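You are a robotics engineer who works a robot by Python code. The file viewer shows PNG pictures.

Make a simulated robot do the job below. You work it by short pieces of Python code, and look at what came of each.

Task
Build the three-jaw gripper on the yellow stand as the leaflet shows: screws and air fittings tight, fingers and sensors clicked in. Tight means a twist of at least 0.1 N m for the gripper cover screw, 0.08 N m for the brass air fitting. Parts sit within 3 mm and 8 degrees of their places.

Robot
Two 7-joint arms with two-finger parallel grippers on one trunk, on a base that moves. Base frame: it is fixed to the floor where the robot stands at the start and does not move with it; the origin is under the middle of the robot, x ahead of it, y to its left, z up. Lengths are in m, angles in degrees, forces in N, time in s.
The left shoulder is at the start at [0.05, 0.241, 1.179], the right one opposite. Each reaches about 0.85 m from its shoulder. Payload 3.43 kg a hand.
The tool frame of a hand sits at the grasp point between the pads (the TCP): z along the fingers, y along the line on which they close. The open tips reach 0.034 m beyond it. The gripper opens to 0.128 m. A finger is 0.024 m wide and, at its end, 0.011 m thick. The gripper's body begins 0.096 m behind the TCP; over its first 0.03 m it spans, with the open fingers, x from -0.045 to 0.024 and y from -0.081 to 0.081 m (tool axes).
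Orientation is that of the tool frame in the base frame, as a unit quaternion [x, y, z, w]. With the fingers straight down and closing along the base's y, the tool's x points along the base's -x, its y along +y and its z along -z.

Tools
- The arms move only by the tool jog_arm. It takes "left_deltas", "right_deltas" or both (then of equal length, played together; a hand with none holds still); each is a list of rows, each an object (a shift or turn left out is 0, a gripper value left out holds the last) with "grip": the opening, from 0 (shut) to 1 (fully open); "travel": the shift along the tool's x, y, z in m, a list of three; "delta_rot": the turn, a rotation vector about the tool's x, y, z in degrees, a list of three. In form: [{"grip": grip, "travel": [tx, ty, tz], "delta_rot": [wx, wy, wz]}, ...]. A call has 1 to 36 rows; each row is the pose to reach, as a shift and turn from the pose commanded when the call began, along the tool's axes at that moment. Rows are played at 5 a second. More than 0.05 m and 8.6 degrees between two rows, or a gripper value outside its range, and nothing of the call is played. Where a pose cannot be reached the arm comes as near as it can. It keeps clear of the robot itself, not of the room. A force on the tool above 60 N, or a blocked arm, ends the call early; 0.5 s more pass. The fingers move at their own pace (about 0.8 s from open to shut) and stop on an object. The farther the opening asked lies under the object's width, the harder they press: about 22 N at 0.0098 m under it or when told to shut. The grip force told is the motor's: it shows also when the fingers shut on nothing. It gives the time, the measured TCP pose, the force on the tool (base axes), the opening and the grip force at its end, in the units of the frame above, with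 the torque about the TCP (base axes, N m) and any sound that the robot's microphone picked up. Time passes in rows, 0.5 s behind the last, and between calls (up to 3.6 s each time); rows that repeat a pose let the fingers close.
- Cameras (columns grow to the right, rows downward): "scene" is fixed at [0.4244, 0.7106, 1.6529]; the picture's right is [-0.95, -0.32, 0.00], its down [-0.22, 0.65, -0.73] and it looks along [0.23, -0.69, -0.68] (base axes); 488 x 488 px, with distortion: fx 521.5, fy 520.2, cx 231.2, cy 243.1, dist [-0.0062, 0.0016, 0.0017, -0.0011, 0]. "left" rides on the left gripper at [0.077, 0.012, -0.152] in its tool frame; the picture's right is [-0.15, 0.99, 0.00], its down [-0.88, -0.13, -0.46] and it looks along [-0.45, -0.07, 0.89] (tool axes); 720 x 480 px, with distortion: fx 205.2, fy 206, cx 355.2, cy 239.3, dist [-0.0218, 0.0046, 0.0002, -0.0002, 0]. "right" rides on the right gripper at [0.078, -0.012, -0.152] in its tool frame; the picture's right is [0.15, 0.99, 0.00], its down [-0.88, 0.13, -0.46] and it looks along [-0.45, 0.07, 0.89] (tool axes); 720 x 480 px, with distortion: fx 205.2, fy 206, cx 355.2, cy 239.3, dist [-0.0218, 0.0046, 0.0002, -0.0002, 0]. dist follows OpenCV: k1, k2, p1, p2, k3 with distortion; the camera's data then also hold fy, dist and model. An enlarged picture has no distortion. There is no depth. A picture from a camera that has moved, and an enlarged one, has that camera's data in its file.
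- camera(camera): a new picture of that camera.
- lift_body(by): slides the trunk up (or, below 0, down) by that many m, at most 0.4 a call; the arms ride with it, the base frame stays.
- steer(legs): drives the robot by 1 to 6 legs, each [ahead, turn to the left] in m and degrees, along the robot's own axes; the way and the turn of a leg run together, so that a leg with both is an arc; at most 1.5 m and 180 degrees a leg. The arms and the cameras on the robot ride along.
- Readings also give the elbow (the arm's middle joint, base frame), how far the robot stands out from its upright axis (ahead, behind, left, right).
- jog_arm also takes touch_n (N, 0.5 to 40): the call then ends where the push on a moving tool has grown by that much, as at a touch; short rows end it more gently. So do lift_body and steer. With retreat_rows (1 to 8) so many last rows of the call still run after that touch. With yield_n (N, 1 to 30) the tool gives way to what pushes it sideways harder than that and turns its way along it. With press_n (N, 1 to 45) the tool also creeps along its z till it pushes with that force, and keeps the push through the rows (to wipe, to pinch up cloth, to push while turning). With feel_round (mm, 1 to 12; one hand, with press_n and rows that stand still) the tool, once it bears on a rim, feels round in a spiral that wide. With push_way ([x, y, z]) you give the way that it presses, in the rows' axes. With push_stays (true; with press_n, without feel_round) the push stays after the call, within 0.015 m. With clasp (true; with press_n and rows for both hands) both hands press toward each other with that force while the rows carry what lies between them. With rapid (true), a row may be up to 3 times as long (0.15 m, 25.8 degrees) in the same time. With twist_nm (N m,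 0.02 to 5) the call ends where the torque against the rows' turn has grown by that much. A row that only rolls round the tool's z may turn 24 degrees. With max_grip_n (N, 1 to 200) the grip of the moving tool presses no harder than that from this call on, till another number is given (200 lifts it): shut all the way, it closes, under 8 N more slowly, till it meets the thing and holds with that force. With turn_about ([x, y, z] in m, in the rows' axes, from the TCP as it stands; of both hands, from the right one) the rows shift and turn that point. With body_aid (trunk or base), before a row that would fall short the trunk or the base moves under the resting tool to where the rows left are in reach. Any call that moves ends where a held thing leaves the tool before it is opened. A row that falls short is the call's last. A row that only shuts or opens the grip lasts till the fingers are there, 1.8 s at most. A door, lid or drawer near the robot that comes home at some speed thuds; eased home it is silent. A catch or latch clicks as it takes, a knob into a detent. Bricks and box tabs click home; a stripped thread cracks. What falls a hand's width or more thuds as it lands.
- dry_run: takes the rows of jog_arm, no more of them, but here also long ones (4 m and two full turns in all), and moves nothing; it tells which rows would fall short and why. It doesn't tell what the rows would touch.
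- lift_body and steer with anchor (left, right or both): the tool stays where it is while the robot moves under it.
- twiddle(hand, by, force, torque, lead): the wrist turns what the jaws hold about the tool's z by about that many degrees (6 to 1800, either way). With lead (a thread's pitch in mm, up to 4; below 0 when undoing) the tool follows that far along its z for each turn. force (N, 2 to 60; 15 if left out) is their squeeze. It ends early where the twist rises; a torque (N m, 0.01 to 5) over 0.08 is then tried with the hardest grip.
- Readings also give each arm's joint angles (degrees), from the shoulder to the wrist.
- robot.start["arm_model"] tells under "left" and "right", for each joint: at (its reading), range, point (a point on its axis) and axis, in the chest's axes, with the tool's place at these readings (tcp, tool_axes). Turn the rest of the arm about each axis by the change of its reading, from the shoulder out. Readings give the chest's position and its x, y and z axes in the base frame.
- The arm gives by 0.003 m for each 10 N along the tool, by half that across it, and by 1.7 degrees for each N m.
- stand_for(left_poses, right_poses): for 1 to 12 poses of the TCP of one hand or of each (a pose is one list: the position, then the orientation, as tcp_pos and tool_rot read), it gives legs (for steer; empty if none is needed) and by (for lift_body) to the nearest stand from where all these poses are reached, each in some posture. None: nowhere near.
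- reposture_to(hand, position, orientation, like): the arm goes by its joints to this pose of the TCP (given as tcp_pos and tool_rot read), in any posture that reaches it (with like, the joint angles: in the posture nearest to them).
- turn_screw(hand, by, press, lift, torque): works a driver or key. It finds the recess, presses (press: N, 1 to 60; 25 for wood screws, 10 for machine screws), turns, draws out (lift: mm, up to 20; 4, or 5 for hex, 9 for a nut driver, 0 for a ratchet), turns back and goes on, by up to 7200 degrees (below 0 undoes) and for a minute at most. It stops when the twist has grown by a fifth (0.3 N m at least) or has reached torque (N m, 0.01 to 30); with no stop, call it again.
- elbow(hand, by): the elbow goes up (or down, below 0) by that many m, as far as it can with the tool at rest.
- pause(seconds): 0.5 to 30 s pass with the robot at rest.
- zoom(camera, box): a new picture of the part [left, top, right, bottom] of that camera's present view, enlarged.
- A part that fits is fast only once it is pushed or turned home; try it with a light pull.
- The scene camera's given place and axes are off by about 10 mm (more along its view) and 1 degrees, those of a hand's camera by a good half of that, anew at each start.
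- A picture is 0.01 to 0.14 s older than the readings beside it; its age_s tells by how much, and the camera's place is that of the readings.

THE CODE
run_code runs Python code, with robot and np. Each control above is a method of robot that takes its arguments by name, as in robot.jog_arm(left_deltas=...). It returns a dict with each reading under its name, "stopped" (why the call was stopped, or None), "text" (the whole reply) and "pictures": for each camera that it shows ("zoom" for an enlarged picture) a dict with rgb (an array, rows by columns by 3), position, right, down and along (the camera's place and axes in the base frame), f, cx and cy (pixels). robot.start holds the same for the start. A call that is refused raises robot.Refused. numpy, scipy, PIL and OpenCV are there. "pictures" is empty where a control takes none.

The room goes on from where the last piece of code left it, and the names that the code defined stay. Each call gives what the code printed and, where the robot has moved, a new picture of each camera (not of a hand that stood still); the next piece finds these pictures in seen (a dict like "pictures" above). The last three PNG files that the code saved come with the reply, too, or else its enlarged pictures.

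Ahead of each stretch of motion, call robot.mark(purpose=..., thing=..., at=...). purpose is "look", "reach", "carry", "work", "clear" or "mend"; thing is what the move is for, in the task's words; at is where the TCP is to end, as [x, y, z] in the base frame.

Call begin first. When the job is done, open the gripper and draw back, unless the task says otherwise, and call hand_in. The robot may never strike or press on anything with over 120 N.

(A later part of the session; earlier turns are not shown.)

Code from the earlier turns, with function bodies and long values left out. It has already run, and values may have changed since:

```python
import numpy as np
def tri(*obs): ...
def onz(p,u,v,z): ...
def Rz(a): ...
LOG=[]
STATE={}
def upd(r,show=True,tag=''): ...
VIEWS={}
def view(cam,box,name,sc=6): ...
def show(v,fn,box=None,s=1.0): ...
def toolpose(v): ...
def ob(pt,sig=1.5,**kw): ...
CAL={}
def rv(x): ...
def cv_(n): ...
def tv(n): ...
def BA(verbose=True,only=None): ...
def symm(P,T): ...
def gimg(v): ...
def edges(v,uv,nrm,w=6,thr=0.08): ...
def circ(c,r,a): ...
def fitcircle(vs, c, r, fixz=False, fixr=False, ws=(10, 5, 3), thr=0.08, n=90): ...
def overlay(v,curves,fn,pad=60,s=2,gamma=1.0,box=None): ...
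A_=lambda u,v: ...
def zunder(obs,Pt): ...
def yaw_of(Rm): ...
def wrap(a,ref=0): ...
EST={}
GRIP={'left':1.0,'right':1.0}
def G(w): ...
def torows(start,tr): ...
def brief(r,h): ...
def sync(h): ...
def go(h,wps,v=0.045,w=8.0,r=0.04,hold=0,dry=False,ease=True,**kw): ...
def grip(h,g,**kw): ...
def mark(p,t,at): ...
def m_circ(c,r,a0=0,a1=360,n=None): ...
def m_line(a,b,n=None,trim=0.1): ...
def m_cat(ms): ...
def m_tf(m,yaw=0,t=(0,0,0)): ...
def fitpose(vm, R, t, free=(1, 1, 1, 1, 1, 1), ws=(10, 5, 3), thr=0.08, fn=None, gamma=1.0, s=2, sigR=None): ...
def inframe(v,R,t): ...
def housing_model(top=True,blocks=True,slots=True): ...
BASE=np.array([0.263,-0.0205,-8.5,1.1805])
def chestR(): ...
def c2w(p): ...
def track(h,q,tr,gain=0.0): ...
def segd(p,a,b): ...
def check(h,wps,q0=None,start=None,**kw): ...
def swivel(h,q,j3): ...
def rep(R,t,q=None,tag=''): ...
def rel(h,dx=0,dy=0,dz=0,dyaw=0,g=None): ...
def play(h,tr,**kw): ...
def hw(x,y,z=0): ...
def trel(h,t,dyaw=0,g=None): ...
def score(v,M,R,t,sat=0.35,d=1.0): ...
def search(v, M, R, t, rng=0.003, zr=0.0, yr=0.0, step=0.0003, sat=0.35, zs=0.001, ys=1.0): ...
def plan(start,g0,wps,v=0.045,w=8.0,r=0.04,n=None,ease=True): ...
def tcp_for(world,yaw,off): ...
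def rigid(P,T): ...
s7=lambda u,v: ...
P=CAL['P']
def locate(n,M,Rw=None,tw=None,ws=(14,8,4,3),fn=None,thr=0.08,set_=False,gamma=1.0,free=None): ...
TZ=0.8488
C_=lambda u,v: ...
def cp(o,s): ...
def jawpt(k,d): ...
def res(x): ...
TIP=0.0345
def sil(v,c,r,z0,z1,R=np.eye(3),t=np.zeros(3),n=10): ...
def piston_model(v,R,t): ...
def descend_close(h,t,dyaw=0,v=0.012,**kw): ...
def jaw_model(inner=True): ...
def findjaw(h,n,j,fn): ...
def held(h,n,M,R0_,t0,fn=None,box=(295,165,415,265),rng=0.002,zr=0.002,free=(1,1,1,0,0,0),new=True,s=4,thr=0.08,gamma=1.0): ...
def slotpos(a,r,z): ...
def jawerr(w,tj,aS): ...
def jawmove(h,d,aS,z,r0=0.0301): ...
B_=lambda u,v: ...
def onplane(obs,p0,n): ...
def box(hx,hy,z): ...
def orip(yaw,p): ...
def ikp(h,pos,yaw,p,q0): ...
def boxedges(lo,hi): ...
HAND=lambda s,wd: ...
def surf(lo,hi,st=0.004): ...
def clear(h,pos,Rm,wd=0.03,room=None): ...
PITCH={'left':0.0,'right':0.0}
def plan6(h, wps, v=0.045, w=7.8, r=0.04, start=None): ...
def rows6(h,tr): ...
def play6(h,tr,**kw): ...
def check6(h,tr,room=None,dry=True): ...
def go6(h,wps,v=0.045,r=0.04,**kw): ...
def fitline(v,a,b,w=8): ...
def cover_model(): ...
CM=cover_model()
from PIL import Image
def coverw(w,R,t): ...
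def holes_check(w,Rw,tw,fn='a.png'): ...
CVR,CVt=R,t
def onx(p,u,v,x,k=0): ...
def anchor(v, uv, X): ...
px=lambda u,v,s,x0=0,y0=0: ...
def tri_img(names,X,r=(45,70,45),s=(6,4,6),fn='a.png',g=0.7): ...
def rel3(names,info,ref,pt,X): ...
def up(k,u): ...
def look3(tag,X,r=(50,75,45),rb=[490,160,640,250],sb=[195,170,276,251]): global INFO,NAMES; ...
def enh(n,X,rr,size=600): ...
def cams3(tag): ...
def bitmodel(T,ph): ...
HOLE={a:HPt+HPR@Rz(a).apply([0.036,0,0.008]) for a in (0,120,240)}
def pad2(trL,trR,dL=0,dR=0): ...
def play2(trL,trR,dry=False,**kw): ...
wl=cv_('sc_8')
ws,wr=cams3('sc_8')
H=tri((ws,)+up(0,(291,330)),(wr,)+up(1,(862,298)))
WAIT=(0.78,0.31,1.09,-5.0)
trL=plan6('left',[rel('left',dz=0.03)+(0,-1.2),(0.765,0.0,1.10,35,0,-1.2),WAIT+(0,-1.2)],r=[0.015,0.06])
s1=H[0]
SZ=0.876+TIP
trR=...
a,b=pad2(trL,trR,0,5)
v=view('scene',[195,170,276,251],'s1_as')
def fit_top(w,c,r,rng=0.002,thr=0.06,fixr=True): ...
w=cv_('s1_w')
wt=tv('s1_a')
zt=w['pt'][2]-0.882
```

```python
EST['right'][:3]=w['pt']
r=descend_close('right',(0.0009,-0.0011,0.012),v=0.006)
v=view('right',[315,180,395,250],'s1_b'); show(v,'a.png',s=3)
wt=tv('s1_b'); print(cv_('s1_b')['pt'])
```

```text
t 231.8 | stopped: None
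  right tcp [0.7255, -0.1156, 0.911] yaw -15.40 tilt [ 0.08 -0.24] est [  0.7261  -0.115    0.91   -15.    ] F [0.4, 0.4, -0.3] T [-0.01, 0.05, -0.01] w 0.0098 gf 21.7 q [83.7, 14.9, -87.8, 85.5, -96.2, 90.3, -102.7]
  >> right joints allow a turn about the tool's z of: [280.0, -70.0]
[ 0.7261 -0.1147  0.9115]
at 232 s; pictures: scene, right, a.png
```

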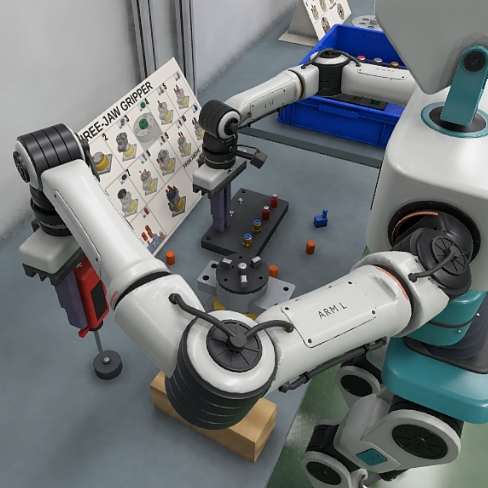

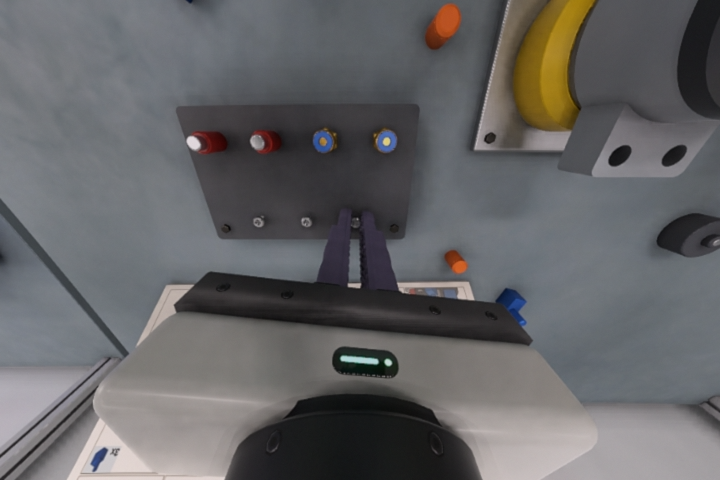

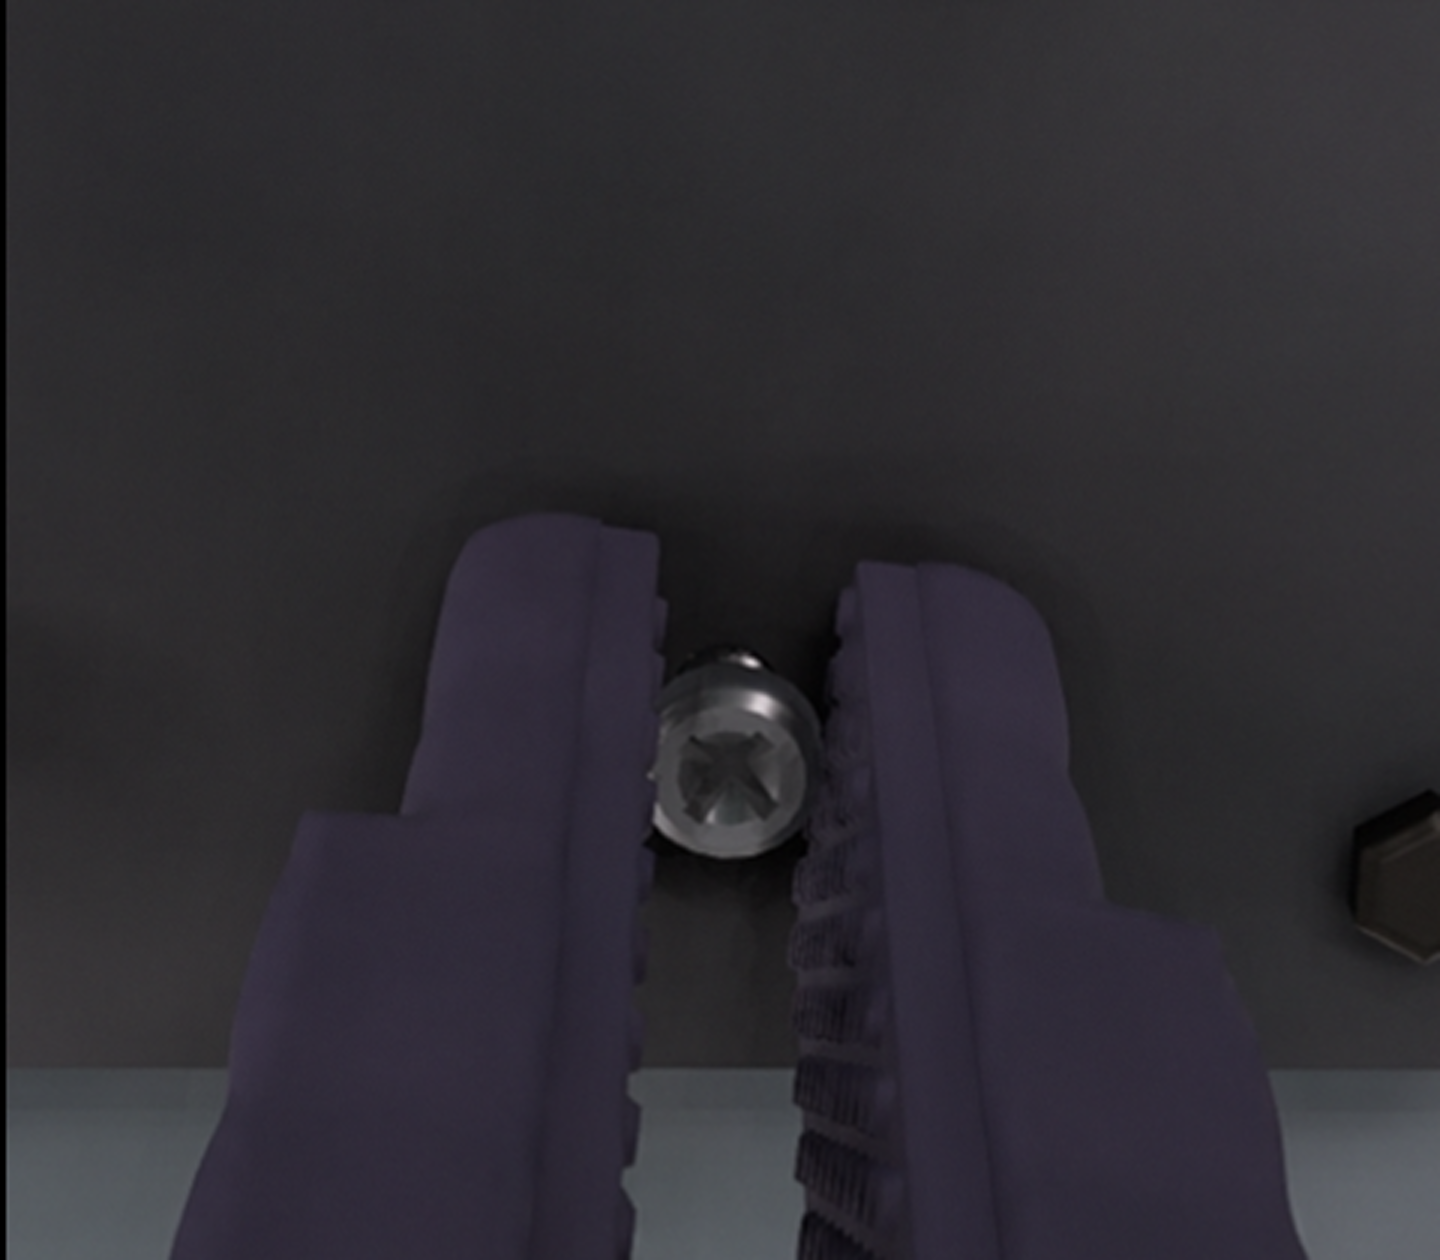

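```python
EST['right'][:3]=cv_('s1_b')['pt']
print('head top in tool',onz(wt,*px(730,777,3),0.0295))
for a in (0,120,240):
    h=HOLE[a]
    for yw in (-15,20):
        print(a,yw); go('right',[rel('right',dz=0.06),(0.68,-0.03,1.055,yw),(h[0],h[1],1.055,yw),(h[0],h[1],1.005,yw)],dry=True)
```

```text
head top in tool [-0.0008  0.0001  0.0295]
0 -15
13 rows; every row is in reach
0 20
14 rows; every row is in reach
120 -15
12 rows; every row is in reach
120 20
13 rows; every row is in reach
240 -15
13 rows; right hand would fall short: row 9, 10, 11, 12, 13 (row 9: the arm would meet the robot's body; short by 0.023 m and 0.0 degrees; no clear posture reaches the last pose from here; it does with the tool turned by [13.0, 7.0, 0.0] degrees about the base axes; with body_aid the robot looks for a place from which the rows are in reach)
240 20
14 rows; right hand would fall short: row 10, 11, 12, 13, 14 (row 10: the arm would meet the robot's body; short by 0.023 m and 0.0 degrees; no clear posture reaches the last pose from here; it does with the tool turned by [14.0, 5.0, 0.0] degrees about the base axes; with body_aid the robot looks for a place from which the rows are in reach)
at 232 s; pictures: scene
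```

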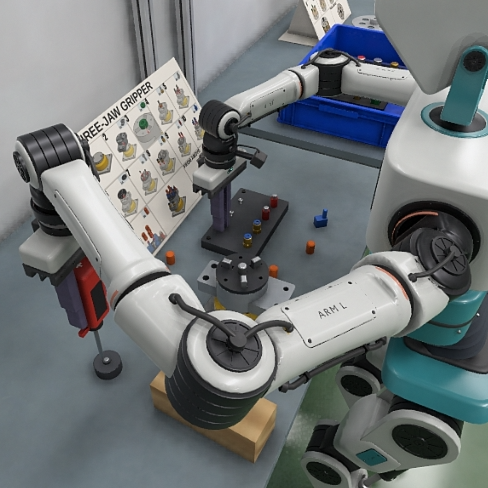

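```python
def rotb(p,th):
    c=np.array([BASE[0],BASE[1],0]); q=c+Rz(-th).apply(np.array(p[:3])-c); return (q[0],q[1],q[2],p[3]-th)
def reach(h,p,th,via):
    tr=plan(EST[h],GRIP[h],[via,rotb((p[0],p[1],p[2]+0.05,p[3]),th),rotb(p,th)],v=0.06,w=15)
    tr=np.c_[tr,np.full(len(tr),PITCH[h])]
    t=robot.dry_run(**{h+'_deltas':rows6(h,tr)})['text']
    return 'ok' if 'every row' in t else t[t.find('('):t.find('(')+75]
TG={'h240':tuple(HOLE[240][:2])+(1.005,),'air+':tuple(hw(0.078,-0.022)[:2])+(0.985,),'air-':tuple(hw(0.078,0.022)[:2])+(0.985,),'sen+':tuple(hw(-0.066,-0.017)[:2])+(0.985,),'sen-':tuple(hw(-0.066,0.017)[:2])+(0.985,),'pin112':(0.607,0.104,1.04),'pin-7':(0.637,0.081,1.04)}
for th in (0,5,8,11):
    print('turn',th)
    for k,p in TG.items(): print('  ',k,np.round(p,3),reach('right',p+(-15,),th,rel('right',dz=0.1)))
# table edge
ws=cv_('s1_as'); r0=robot.camera(camera='scene')['pictures']['scene']; Image.fromarray(r0['rgb']).resize((1464,1464),Image.LANCZOS).save('s.png')
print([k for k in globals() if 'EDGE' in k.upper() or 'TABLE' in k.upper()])
```

```text
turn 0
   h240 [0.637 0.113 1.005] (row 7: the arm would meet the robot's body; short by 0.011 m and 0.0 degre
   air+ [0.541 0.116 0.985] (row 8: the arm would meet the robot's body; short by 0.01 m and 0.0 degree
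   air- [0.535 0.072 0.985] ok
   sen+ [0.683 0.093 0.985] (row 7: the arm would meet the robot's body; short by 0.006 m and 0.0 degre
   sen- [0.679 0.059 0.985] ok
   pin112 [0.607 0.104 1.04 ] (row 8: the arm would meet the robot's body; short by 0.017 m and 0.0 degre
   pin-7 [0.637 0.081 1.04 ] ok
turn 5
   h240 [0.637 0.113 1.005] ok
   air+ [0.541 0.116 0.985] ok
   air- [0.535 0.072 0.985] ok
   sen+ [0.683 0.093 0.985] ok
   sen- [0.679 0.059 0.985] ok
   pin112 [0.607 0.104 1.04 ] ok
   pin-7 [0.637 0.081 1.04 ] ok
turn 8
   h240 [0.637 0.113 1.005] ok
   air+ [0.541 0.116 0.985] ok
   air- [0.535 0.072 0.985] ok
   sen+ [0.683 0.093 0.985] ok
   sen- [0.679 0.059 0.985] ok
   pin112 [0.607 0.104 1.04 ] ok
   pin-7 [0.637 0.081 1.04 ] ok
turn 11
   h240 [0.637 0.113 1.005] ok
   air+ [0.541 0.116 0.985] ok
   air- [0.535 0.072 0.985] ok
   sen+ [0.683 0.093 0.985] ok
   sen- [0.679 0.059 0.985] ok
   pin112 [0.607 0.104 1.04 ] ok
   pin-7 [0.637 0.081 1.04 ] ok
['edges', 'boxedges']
at 232 s; pictures: scene, s.png
```

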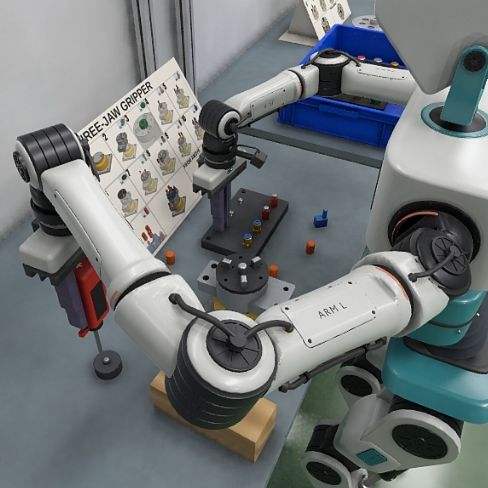

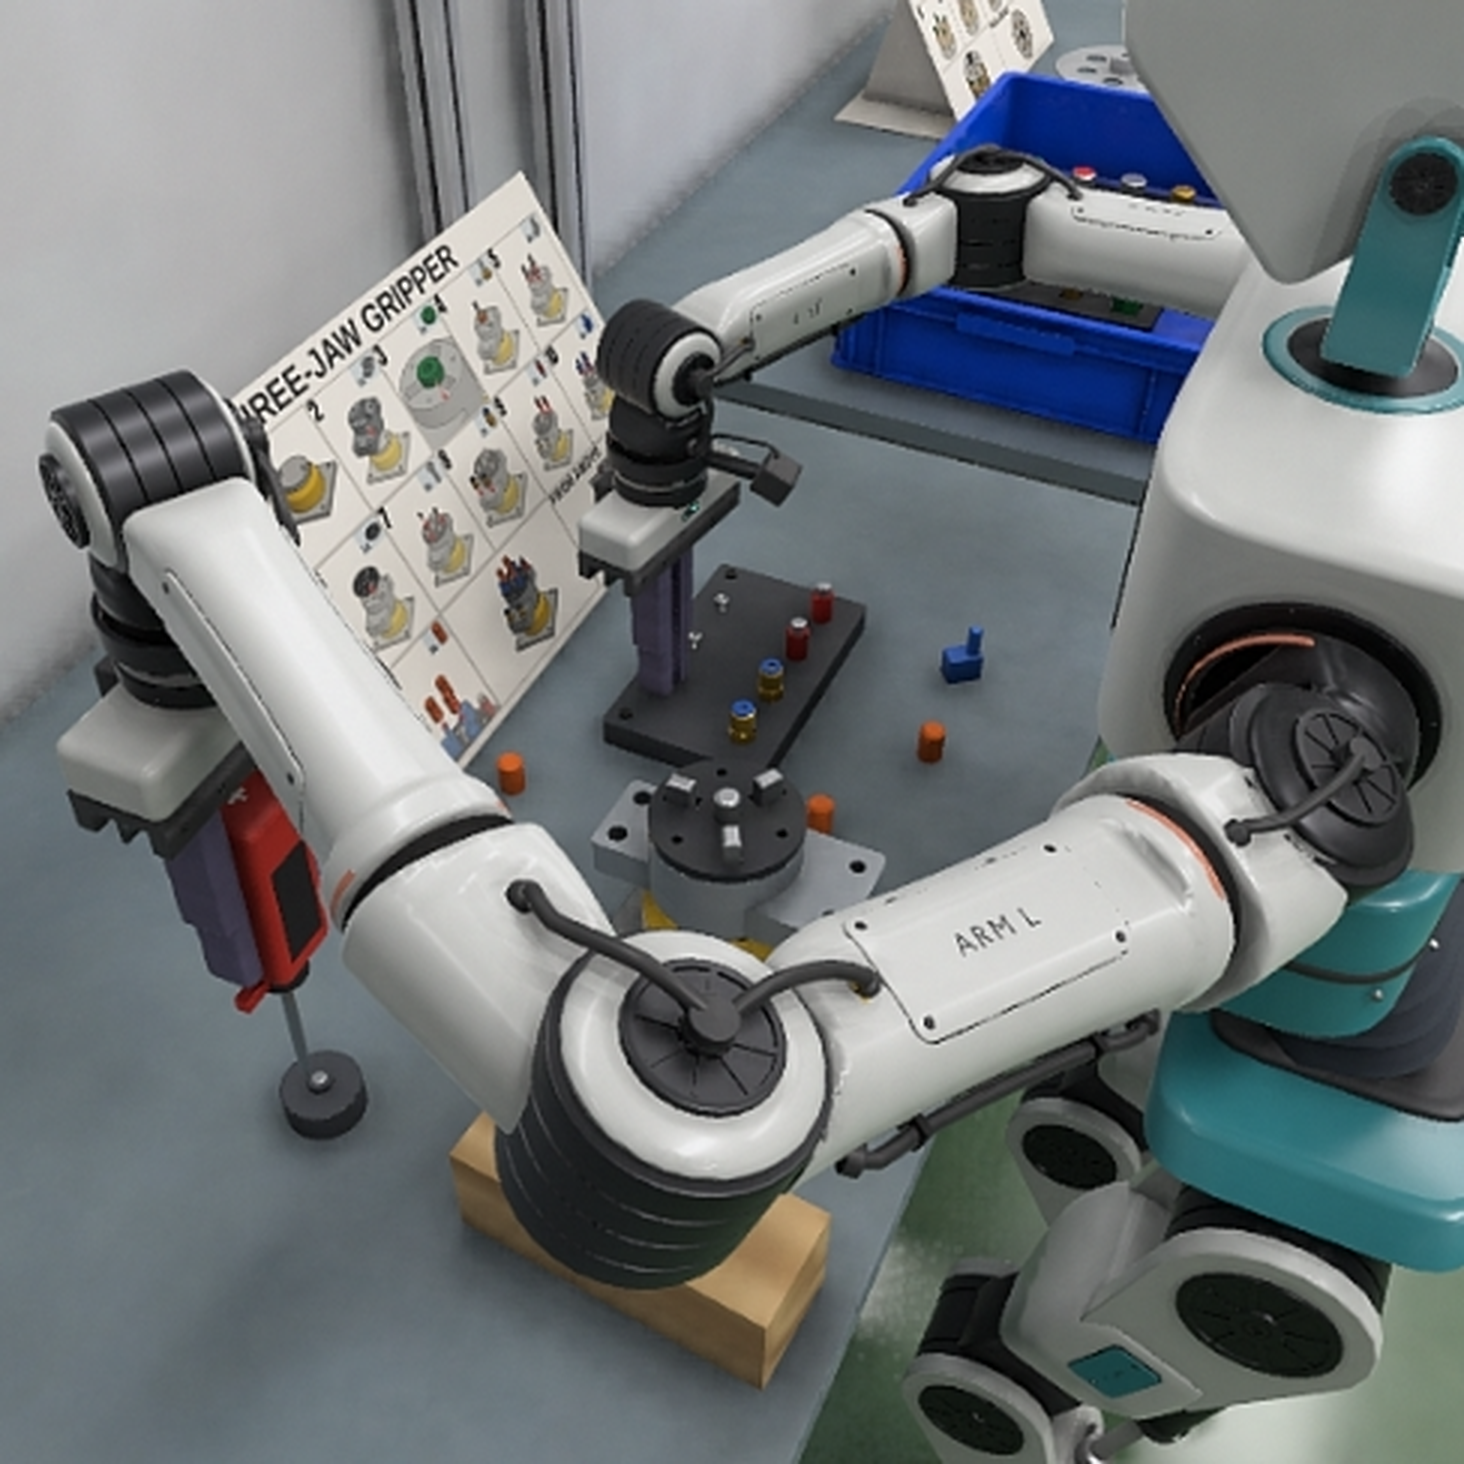

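```python
w0=dict(r0); R_,p_=CAL['scene']; w0.update(position=p_,right=R_[:,0],down=R_[:,1],along=R_[:,2])
E=[onz(w0,u/3,v/3,TZ) for u,v in [(800,1460),(935,1130),(1098,745)]]; print(np.round(E,3))
def tobase(p): return Rz(-BASE[2]).apply(np.array(p)-[BASE[0],BASE[1],0])
print(BASE,[tobase(e).round(3) for e in E])
for z in (0.7,0.75,0.8,0.85,0.9):
    print(z,[tobase(onz(w0,u/3,v/3,z)).round(3) for u,v in [(1150,1090),(1230,1130),(1440,1205)]])
print([ (l['chest position'],l['robot x, y, heading'],l['chest axes'][0][:2]) for l in LOG[-6:]])
```

```text
[[ 0.48   0.388  0.849]
 [ 0.455  0.181  0.849]
 [ 0.408 -0.177  0.849]]
[ 0.263  -0.0205 -8.5     1.1805] [array([0.154, 0.436, 0.849]), array([0.16 , 0.228, 0.849]), array([ 0.167, -0.134,  0.849])]
0.7 [array([0.054, 0.033, 0.7  ]), array([-0.005,  0.04 ,  0.7  ]), array([-0.144,  0.034,  0.7  ])]
0.75 [array([0.054, 0.07 , 0.75 ]), array([-0.001,  0.077,  0.75 ]), array([-0.133,  0.071,  0.75 ])]
0.8 [array([0.054, 0.107, 0.8  ]), array([0.002, 0.114, 0.8  ]), array([-0.122,  0.108,  0.8  ])]
0.85 [array([0.055, 0.145, 0.85 ]), array([0.005, 0.151, 0.85 ]), array([-0.112,  0.146,  0.85 ])]
0.9 [array([0.055, 0.182, 0.9  ]), array([0.009, 0.188, 0.9  ]), array([-0.101,  0.183,  0.9  ])]
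[([0.2622, -0.0199, 1.1795], [0.263, -0.0191, -8.3], [0.989, -0.1481]), ([0.2621, -0.02, 1.1794], [0.263, -0.0191, -8.3], [0.989, -0.1482]), ([0.2617, -0.0198, 1.1794], [0.263, -0.0191, -8.3], [0.989, -0.1481]), ([0.2622, -0.02, 1.1794], [0.263, -0.0191, -8.3], [0.989, -0.1481]), ([0.2629, -0.019, 1.1812], [0.263, -0.0191, -8.3], [0.989, -0.1481]), ([0.2629, -0.019, 1.1812], [0.263, -0.0191, -8.3], [0.989, -0.1482])]
at 232 s; pictures: none, as the robot has not moved
```

```python
h=HOLE[120]
mark('carry','gripper cover screw',(h[0],h[1],1.005))
r=go('right',[rel('right',dz=0.07)],v=0.02)
a0=np.degrees(np.arctan2(STATE['chest axes'][0][1],STATE['chest axes'][0][0])); print(a0,STATE['chest axes'])
r=robot.steer(legs=[[0.0,7.0]]); upd(r,False); brief(r,['left','right']); print(r['chest position'],r['chest axes'],r['robot x, y, heading'])
v=view('right',[315,180,395,250],'s1_c'); show(v,'a.png',s=3)
```

```text
t 233.9 | stopped: None
  right tcp [0.7255, -0.116, 0.9827] yaw -15.40 tilt [ 0.08 -0.24] est [  0.7261  -0.1147   0.9815 -15.    ] F [-0.2, 0.9, 0.9] T [-0.02, 0.02, 0.0] w 0.0098 gf 22.5 q [90.1, 14.7, -83.4, 85.5, -90.5, 96.8, -102.4]
  >> right joints allow a turn about the tool's z of: [270.0, -70.0]
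-8.516600526769544 [[0.989, -0.1481, -0.0003], [0.1481, 0.989, -0.0002], [0.0003, 0.0002, 1.0]]
t 235.1 | stopped: None
  left tcp [0.7355, 0.3685, 1.089] yaw 2.06 tilt [1.6  0.03] est [ 0.78  0.31  1.09 -5.  ] F [-0.1, -0.4, -3.0] T [-0.04, 0.01, 0.0] w 0.0418 gf 22.0 q [117.5, 64.4, -100.6, 90.3, -78.9, 102.8, -150.3]
  right tcp [0.7333, -0.06, 0.9819] yaw -8.49 tilt [-0.02 -0.23] est [  0.7261  -0.1147   0.9815 -15.    ] F [-0.7, 0.4, -0.1] T [0.02, -0.02, 0.0] w 0.0098 gf 22.6 q [90.1, 14.7, -83.4, 85.6, -90.6, 96.8, -102.3]
[0.2628, -0.0188, 1.1812] [[0.9996, -0.0288, -0.0001], [0.0288, 0.9996, -0.0004], [0.0002, 0.0004, 1.0]] [0.2652, -0.0191, -1.6]
at 235 s; pictures: scene, right, left, a.png
```

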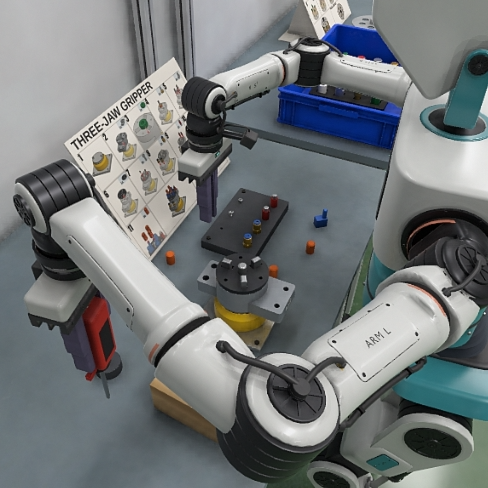

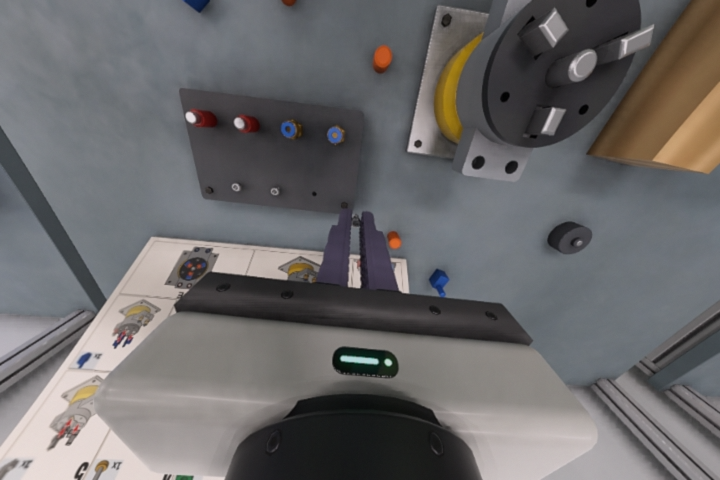

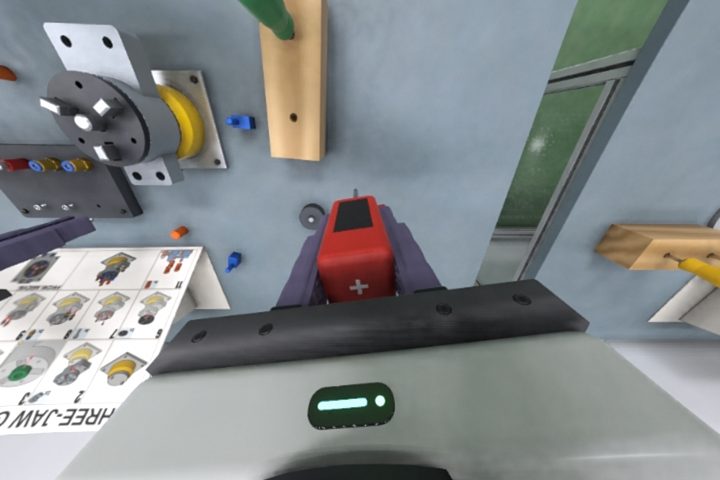

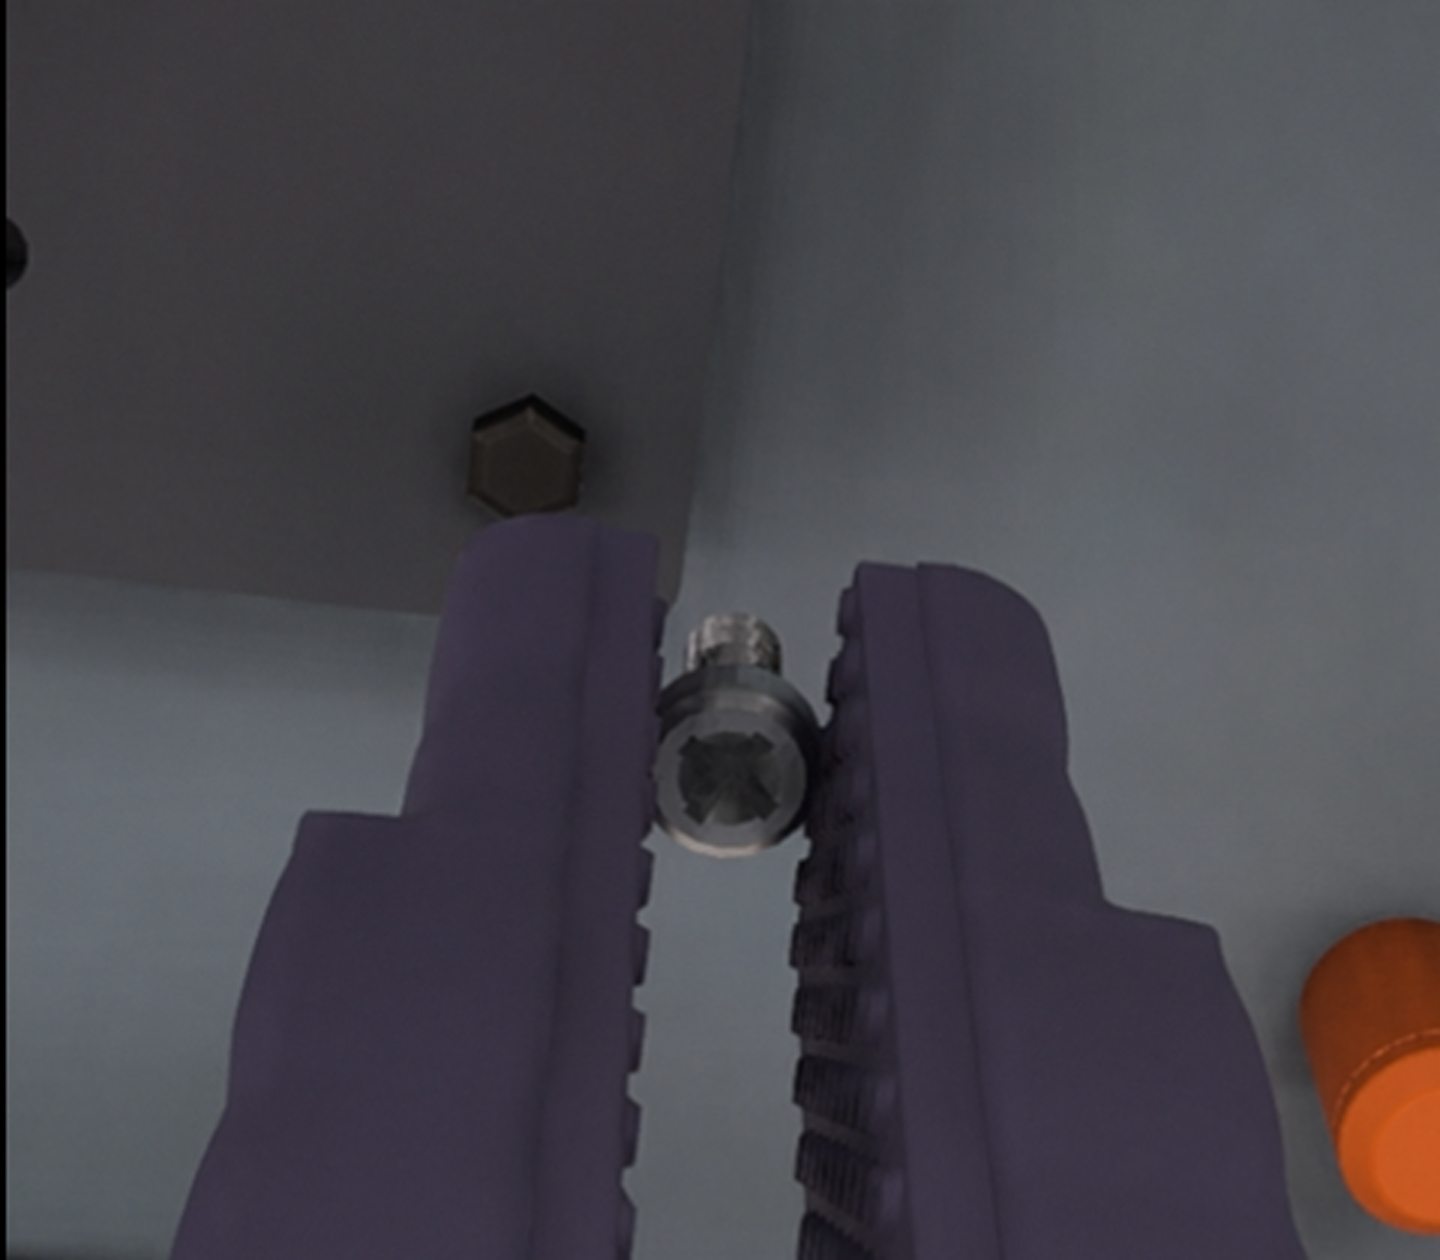

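```python
a1=np.degrees(np.arctan2(r['chest axes'][0][1],r['chest axes'][0][0])); dth=a1-a0; print(dth)
BASE[2]=a1
view('left',[30,20,230,200],'s1_cl'); view('right',[440,0,660,190],'s1_cr')
for hh,n in (('left','s1_cl'),('right','s1_cr')):
    EST[hh][3]+=dth; EST[hh][:3]=cv_(n)['pt']
print(EST)
k=np.ones(len(CM[0]),bool)
wr_=cv_('s1_cr'); wl_=cv_('s1_cl')
for w_,fn in ((wr_,'b.png'),(wl_,'c.png')):
    R,t,s=search(w_,CM,CVR,CVt,rng=0.004,step=0.0004); R,t,q=fitpose([(w_,CM)],R,t,free=(1,1,1,0,0,1),ws=(6,4,3),fn=fn,s=1.5,gamma=0.6); rep(R,t,q); print(((t-CVt)*1000).round(2))
wt=tv('s1_c')
print('tip edge',[onx(wt,*px(735,613,3),x).round(4) for x in (0.0015,0.002,0.0025)],'sides',[onz(wt,*px(*u,3),0.046).round(4) for u in [(686,660),(782,660)]])
```

```text
6.86627831057873
{'left': array([0.7354, 0.3685, 1.0893, 1.8663]), 'right': array([ 0.7337, -0.0595,  0.9816, -8.1337])}
 pos [0.6155 0.0838 0.9668] yaw 172.73 tilt [ 0.03 -0.15] (0.27, 213, 348)
[-0.21  0.68  0.32]
 pos [0.6156 0.0829 0.9675] yaw 172.53 tilt [ 0.03 -0.15] (0.46, 232, 348)
[-0.05 -0.29  1.05]
tip edge [array([0.0015, 0.    , 0.0499]), array([ 0.002 , -0.    ,  0.0485]), array([ 0.0025, -0.0001,  0.0472])] sides [array([-0.0005, -0.0027,  0.046 ]), array([0.0003, 0.0031, 0.046 ])]
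at 235 s; pictures: b.png, c.png
```

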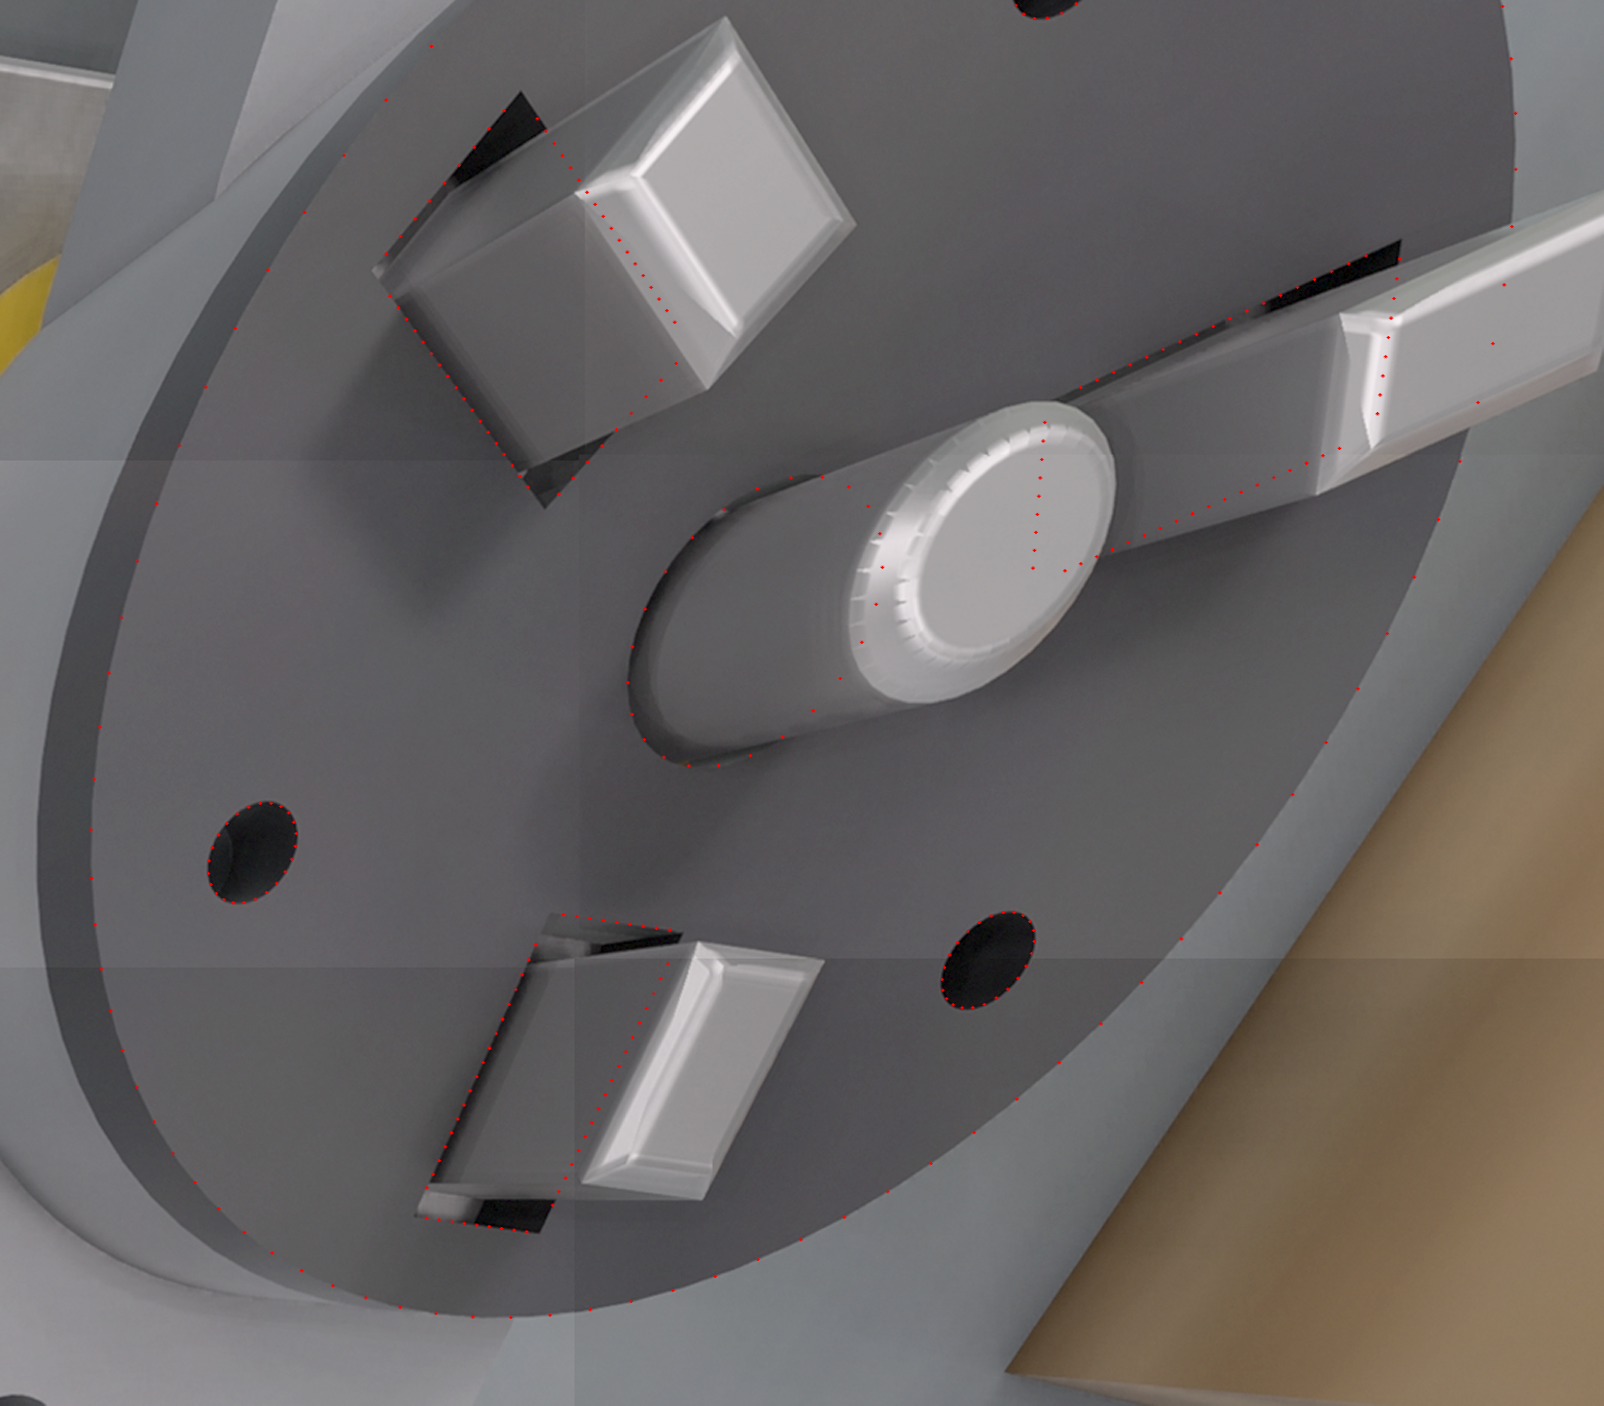

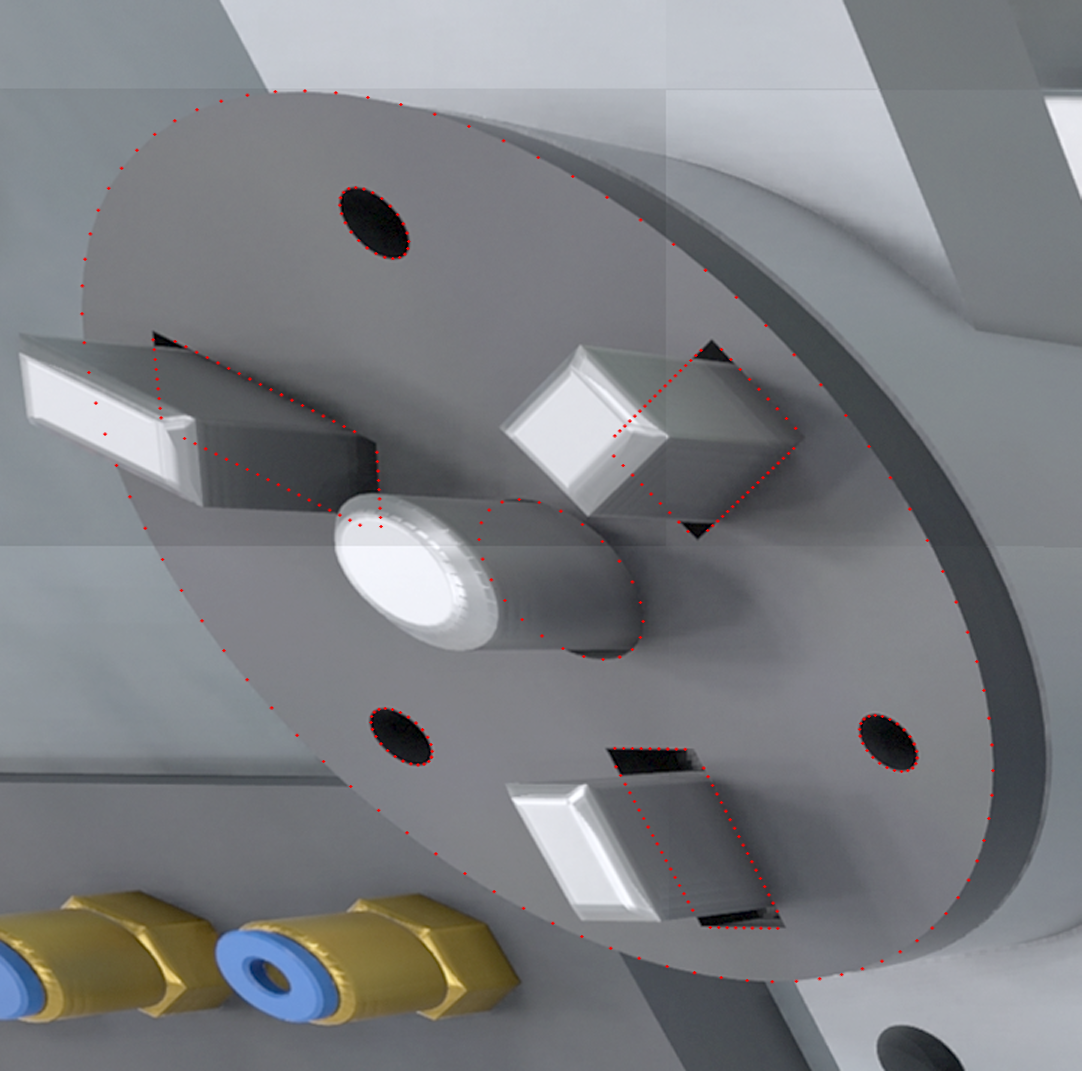

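```python
SCT=np.array([-0.0008,0.0001,0.048])
def chole(a): return CVt+CVR@Rz(a).apply([0.036,0,0])
yw=EST['right'][3]
T=tcp_for(chole(120)+[0,0,0.006],yw,SCT)
r=go('right',[(0.69,-0.015,1.04,yw),(T[0],T[1],1.04,yw),T],v=0.035,r=[0.04,0.012])
v=view('right',[290,100,470,270],'s1_d'); show(v,'a.png',s=1.5)
v=view('left',[30,50,200,200],'s1_dl'); show(v,'b.png',s=1.5)
v=view('scene',[205,225,286,306],'s1_ds'); show(v,'c.png',s=2)
```

```text
t 237.6 | stopped: None
  right tcp [0.6294, 0.0496, 1.021] yaw -8.49 tilt [-0.02 -0.23] est [ 0.6288  0.05    1.0204 -8.1337] F [0.2, -1.4, -0.1] T [-0.06, -0.02, 0.01] w 0.0098 gf 21.9 q [97.5, -0.7, -83.8, 90.9, -82.5, 96.1, -80.8]
  >> right joints allow a turn about the tool's z of: [280.0, -90.0]
at 238 s; pictures: scene, right, a.png, b.png, c.png
```

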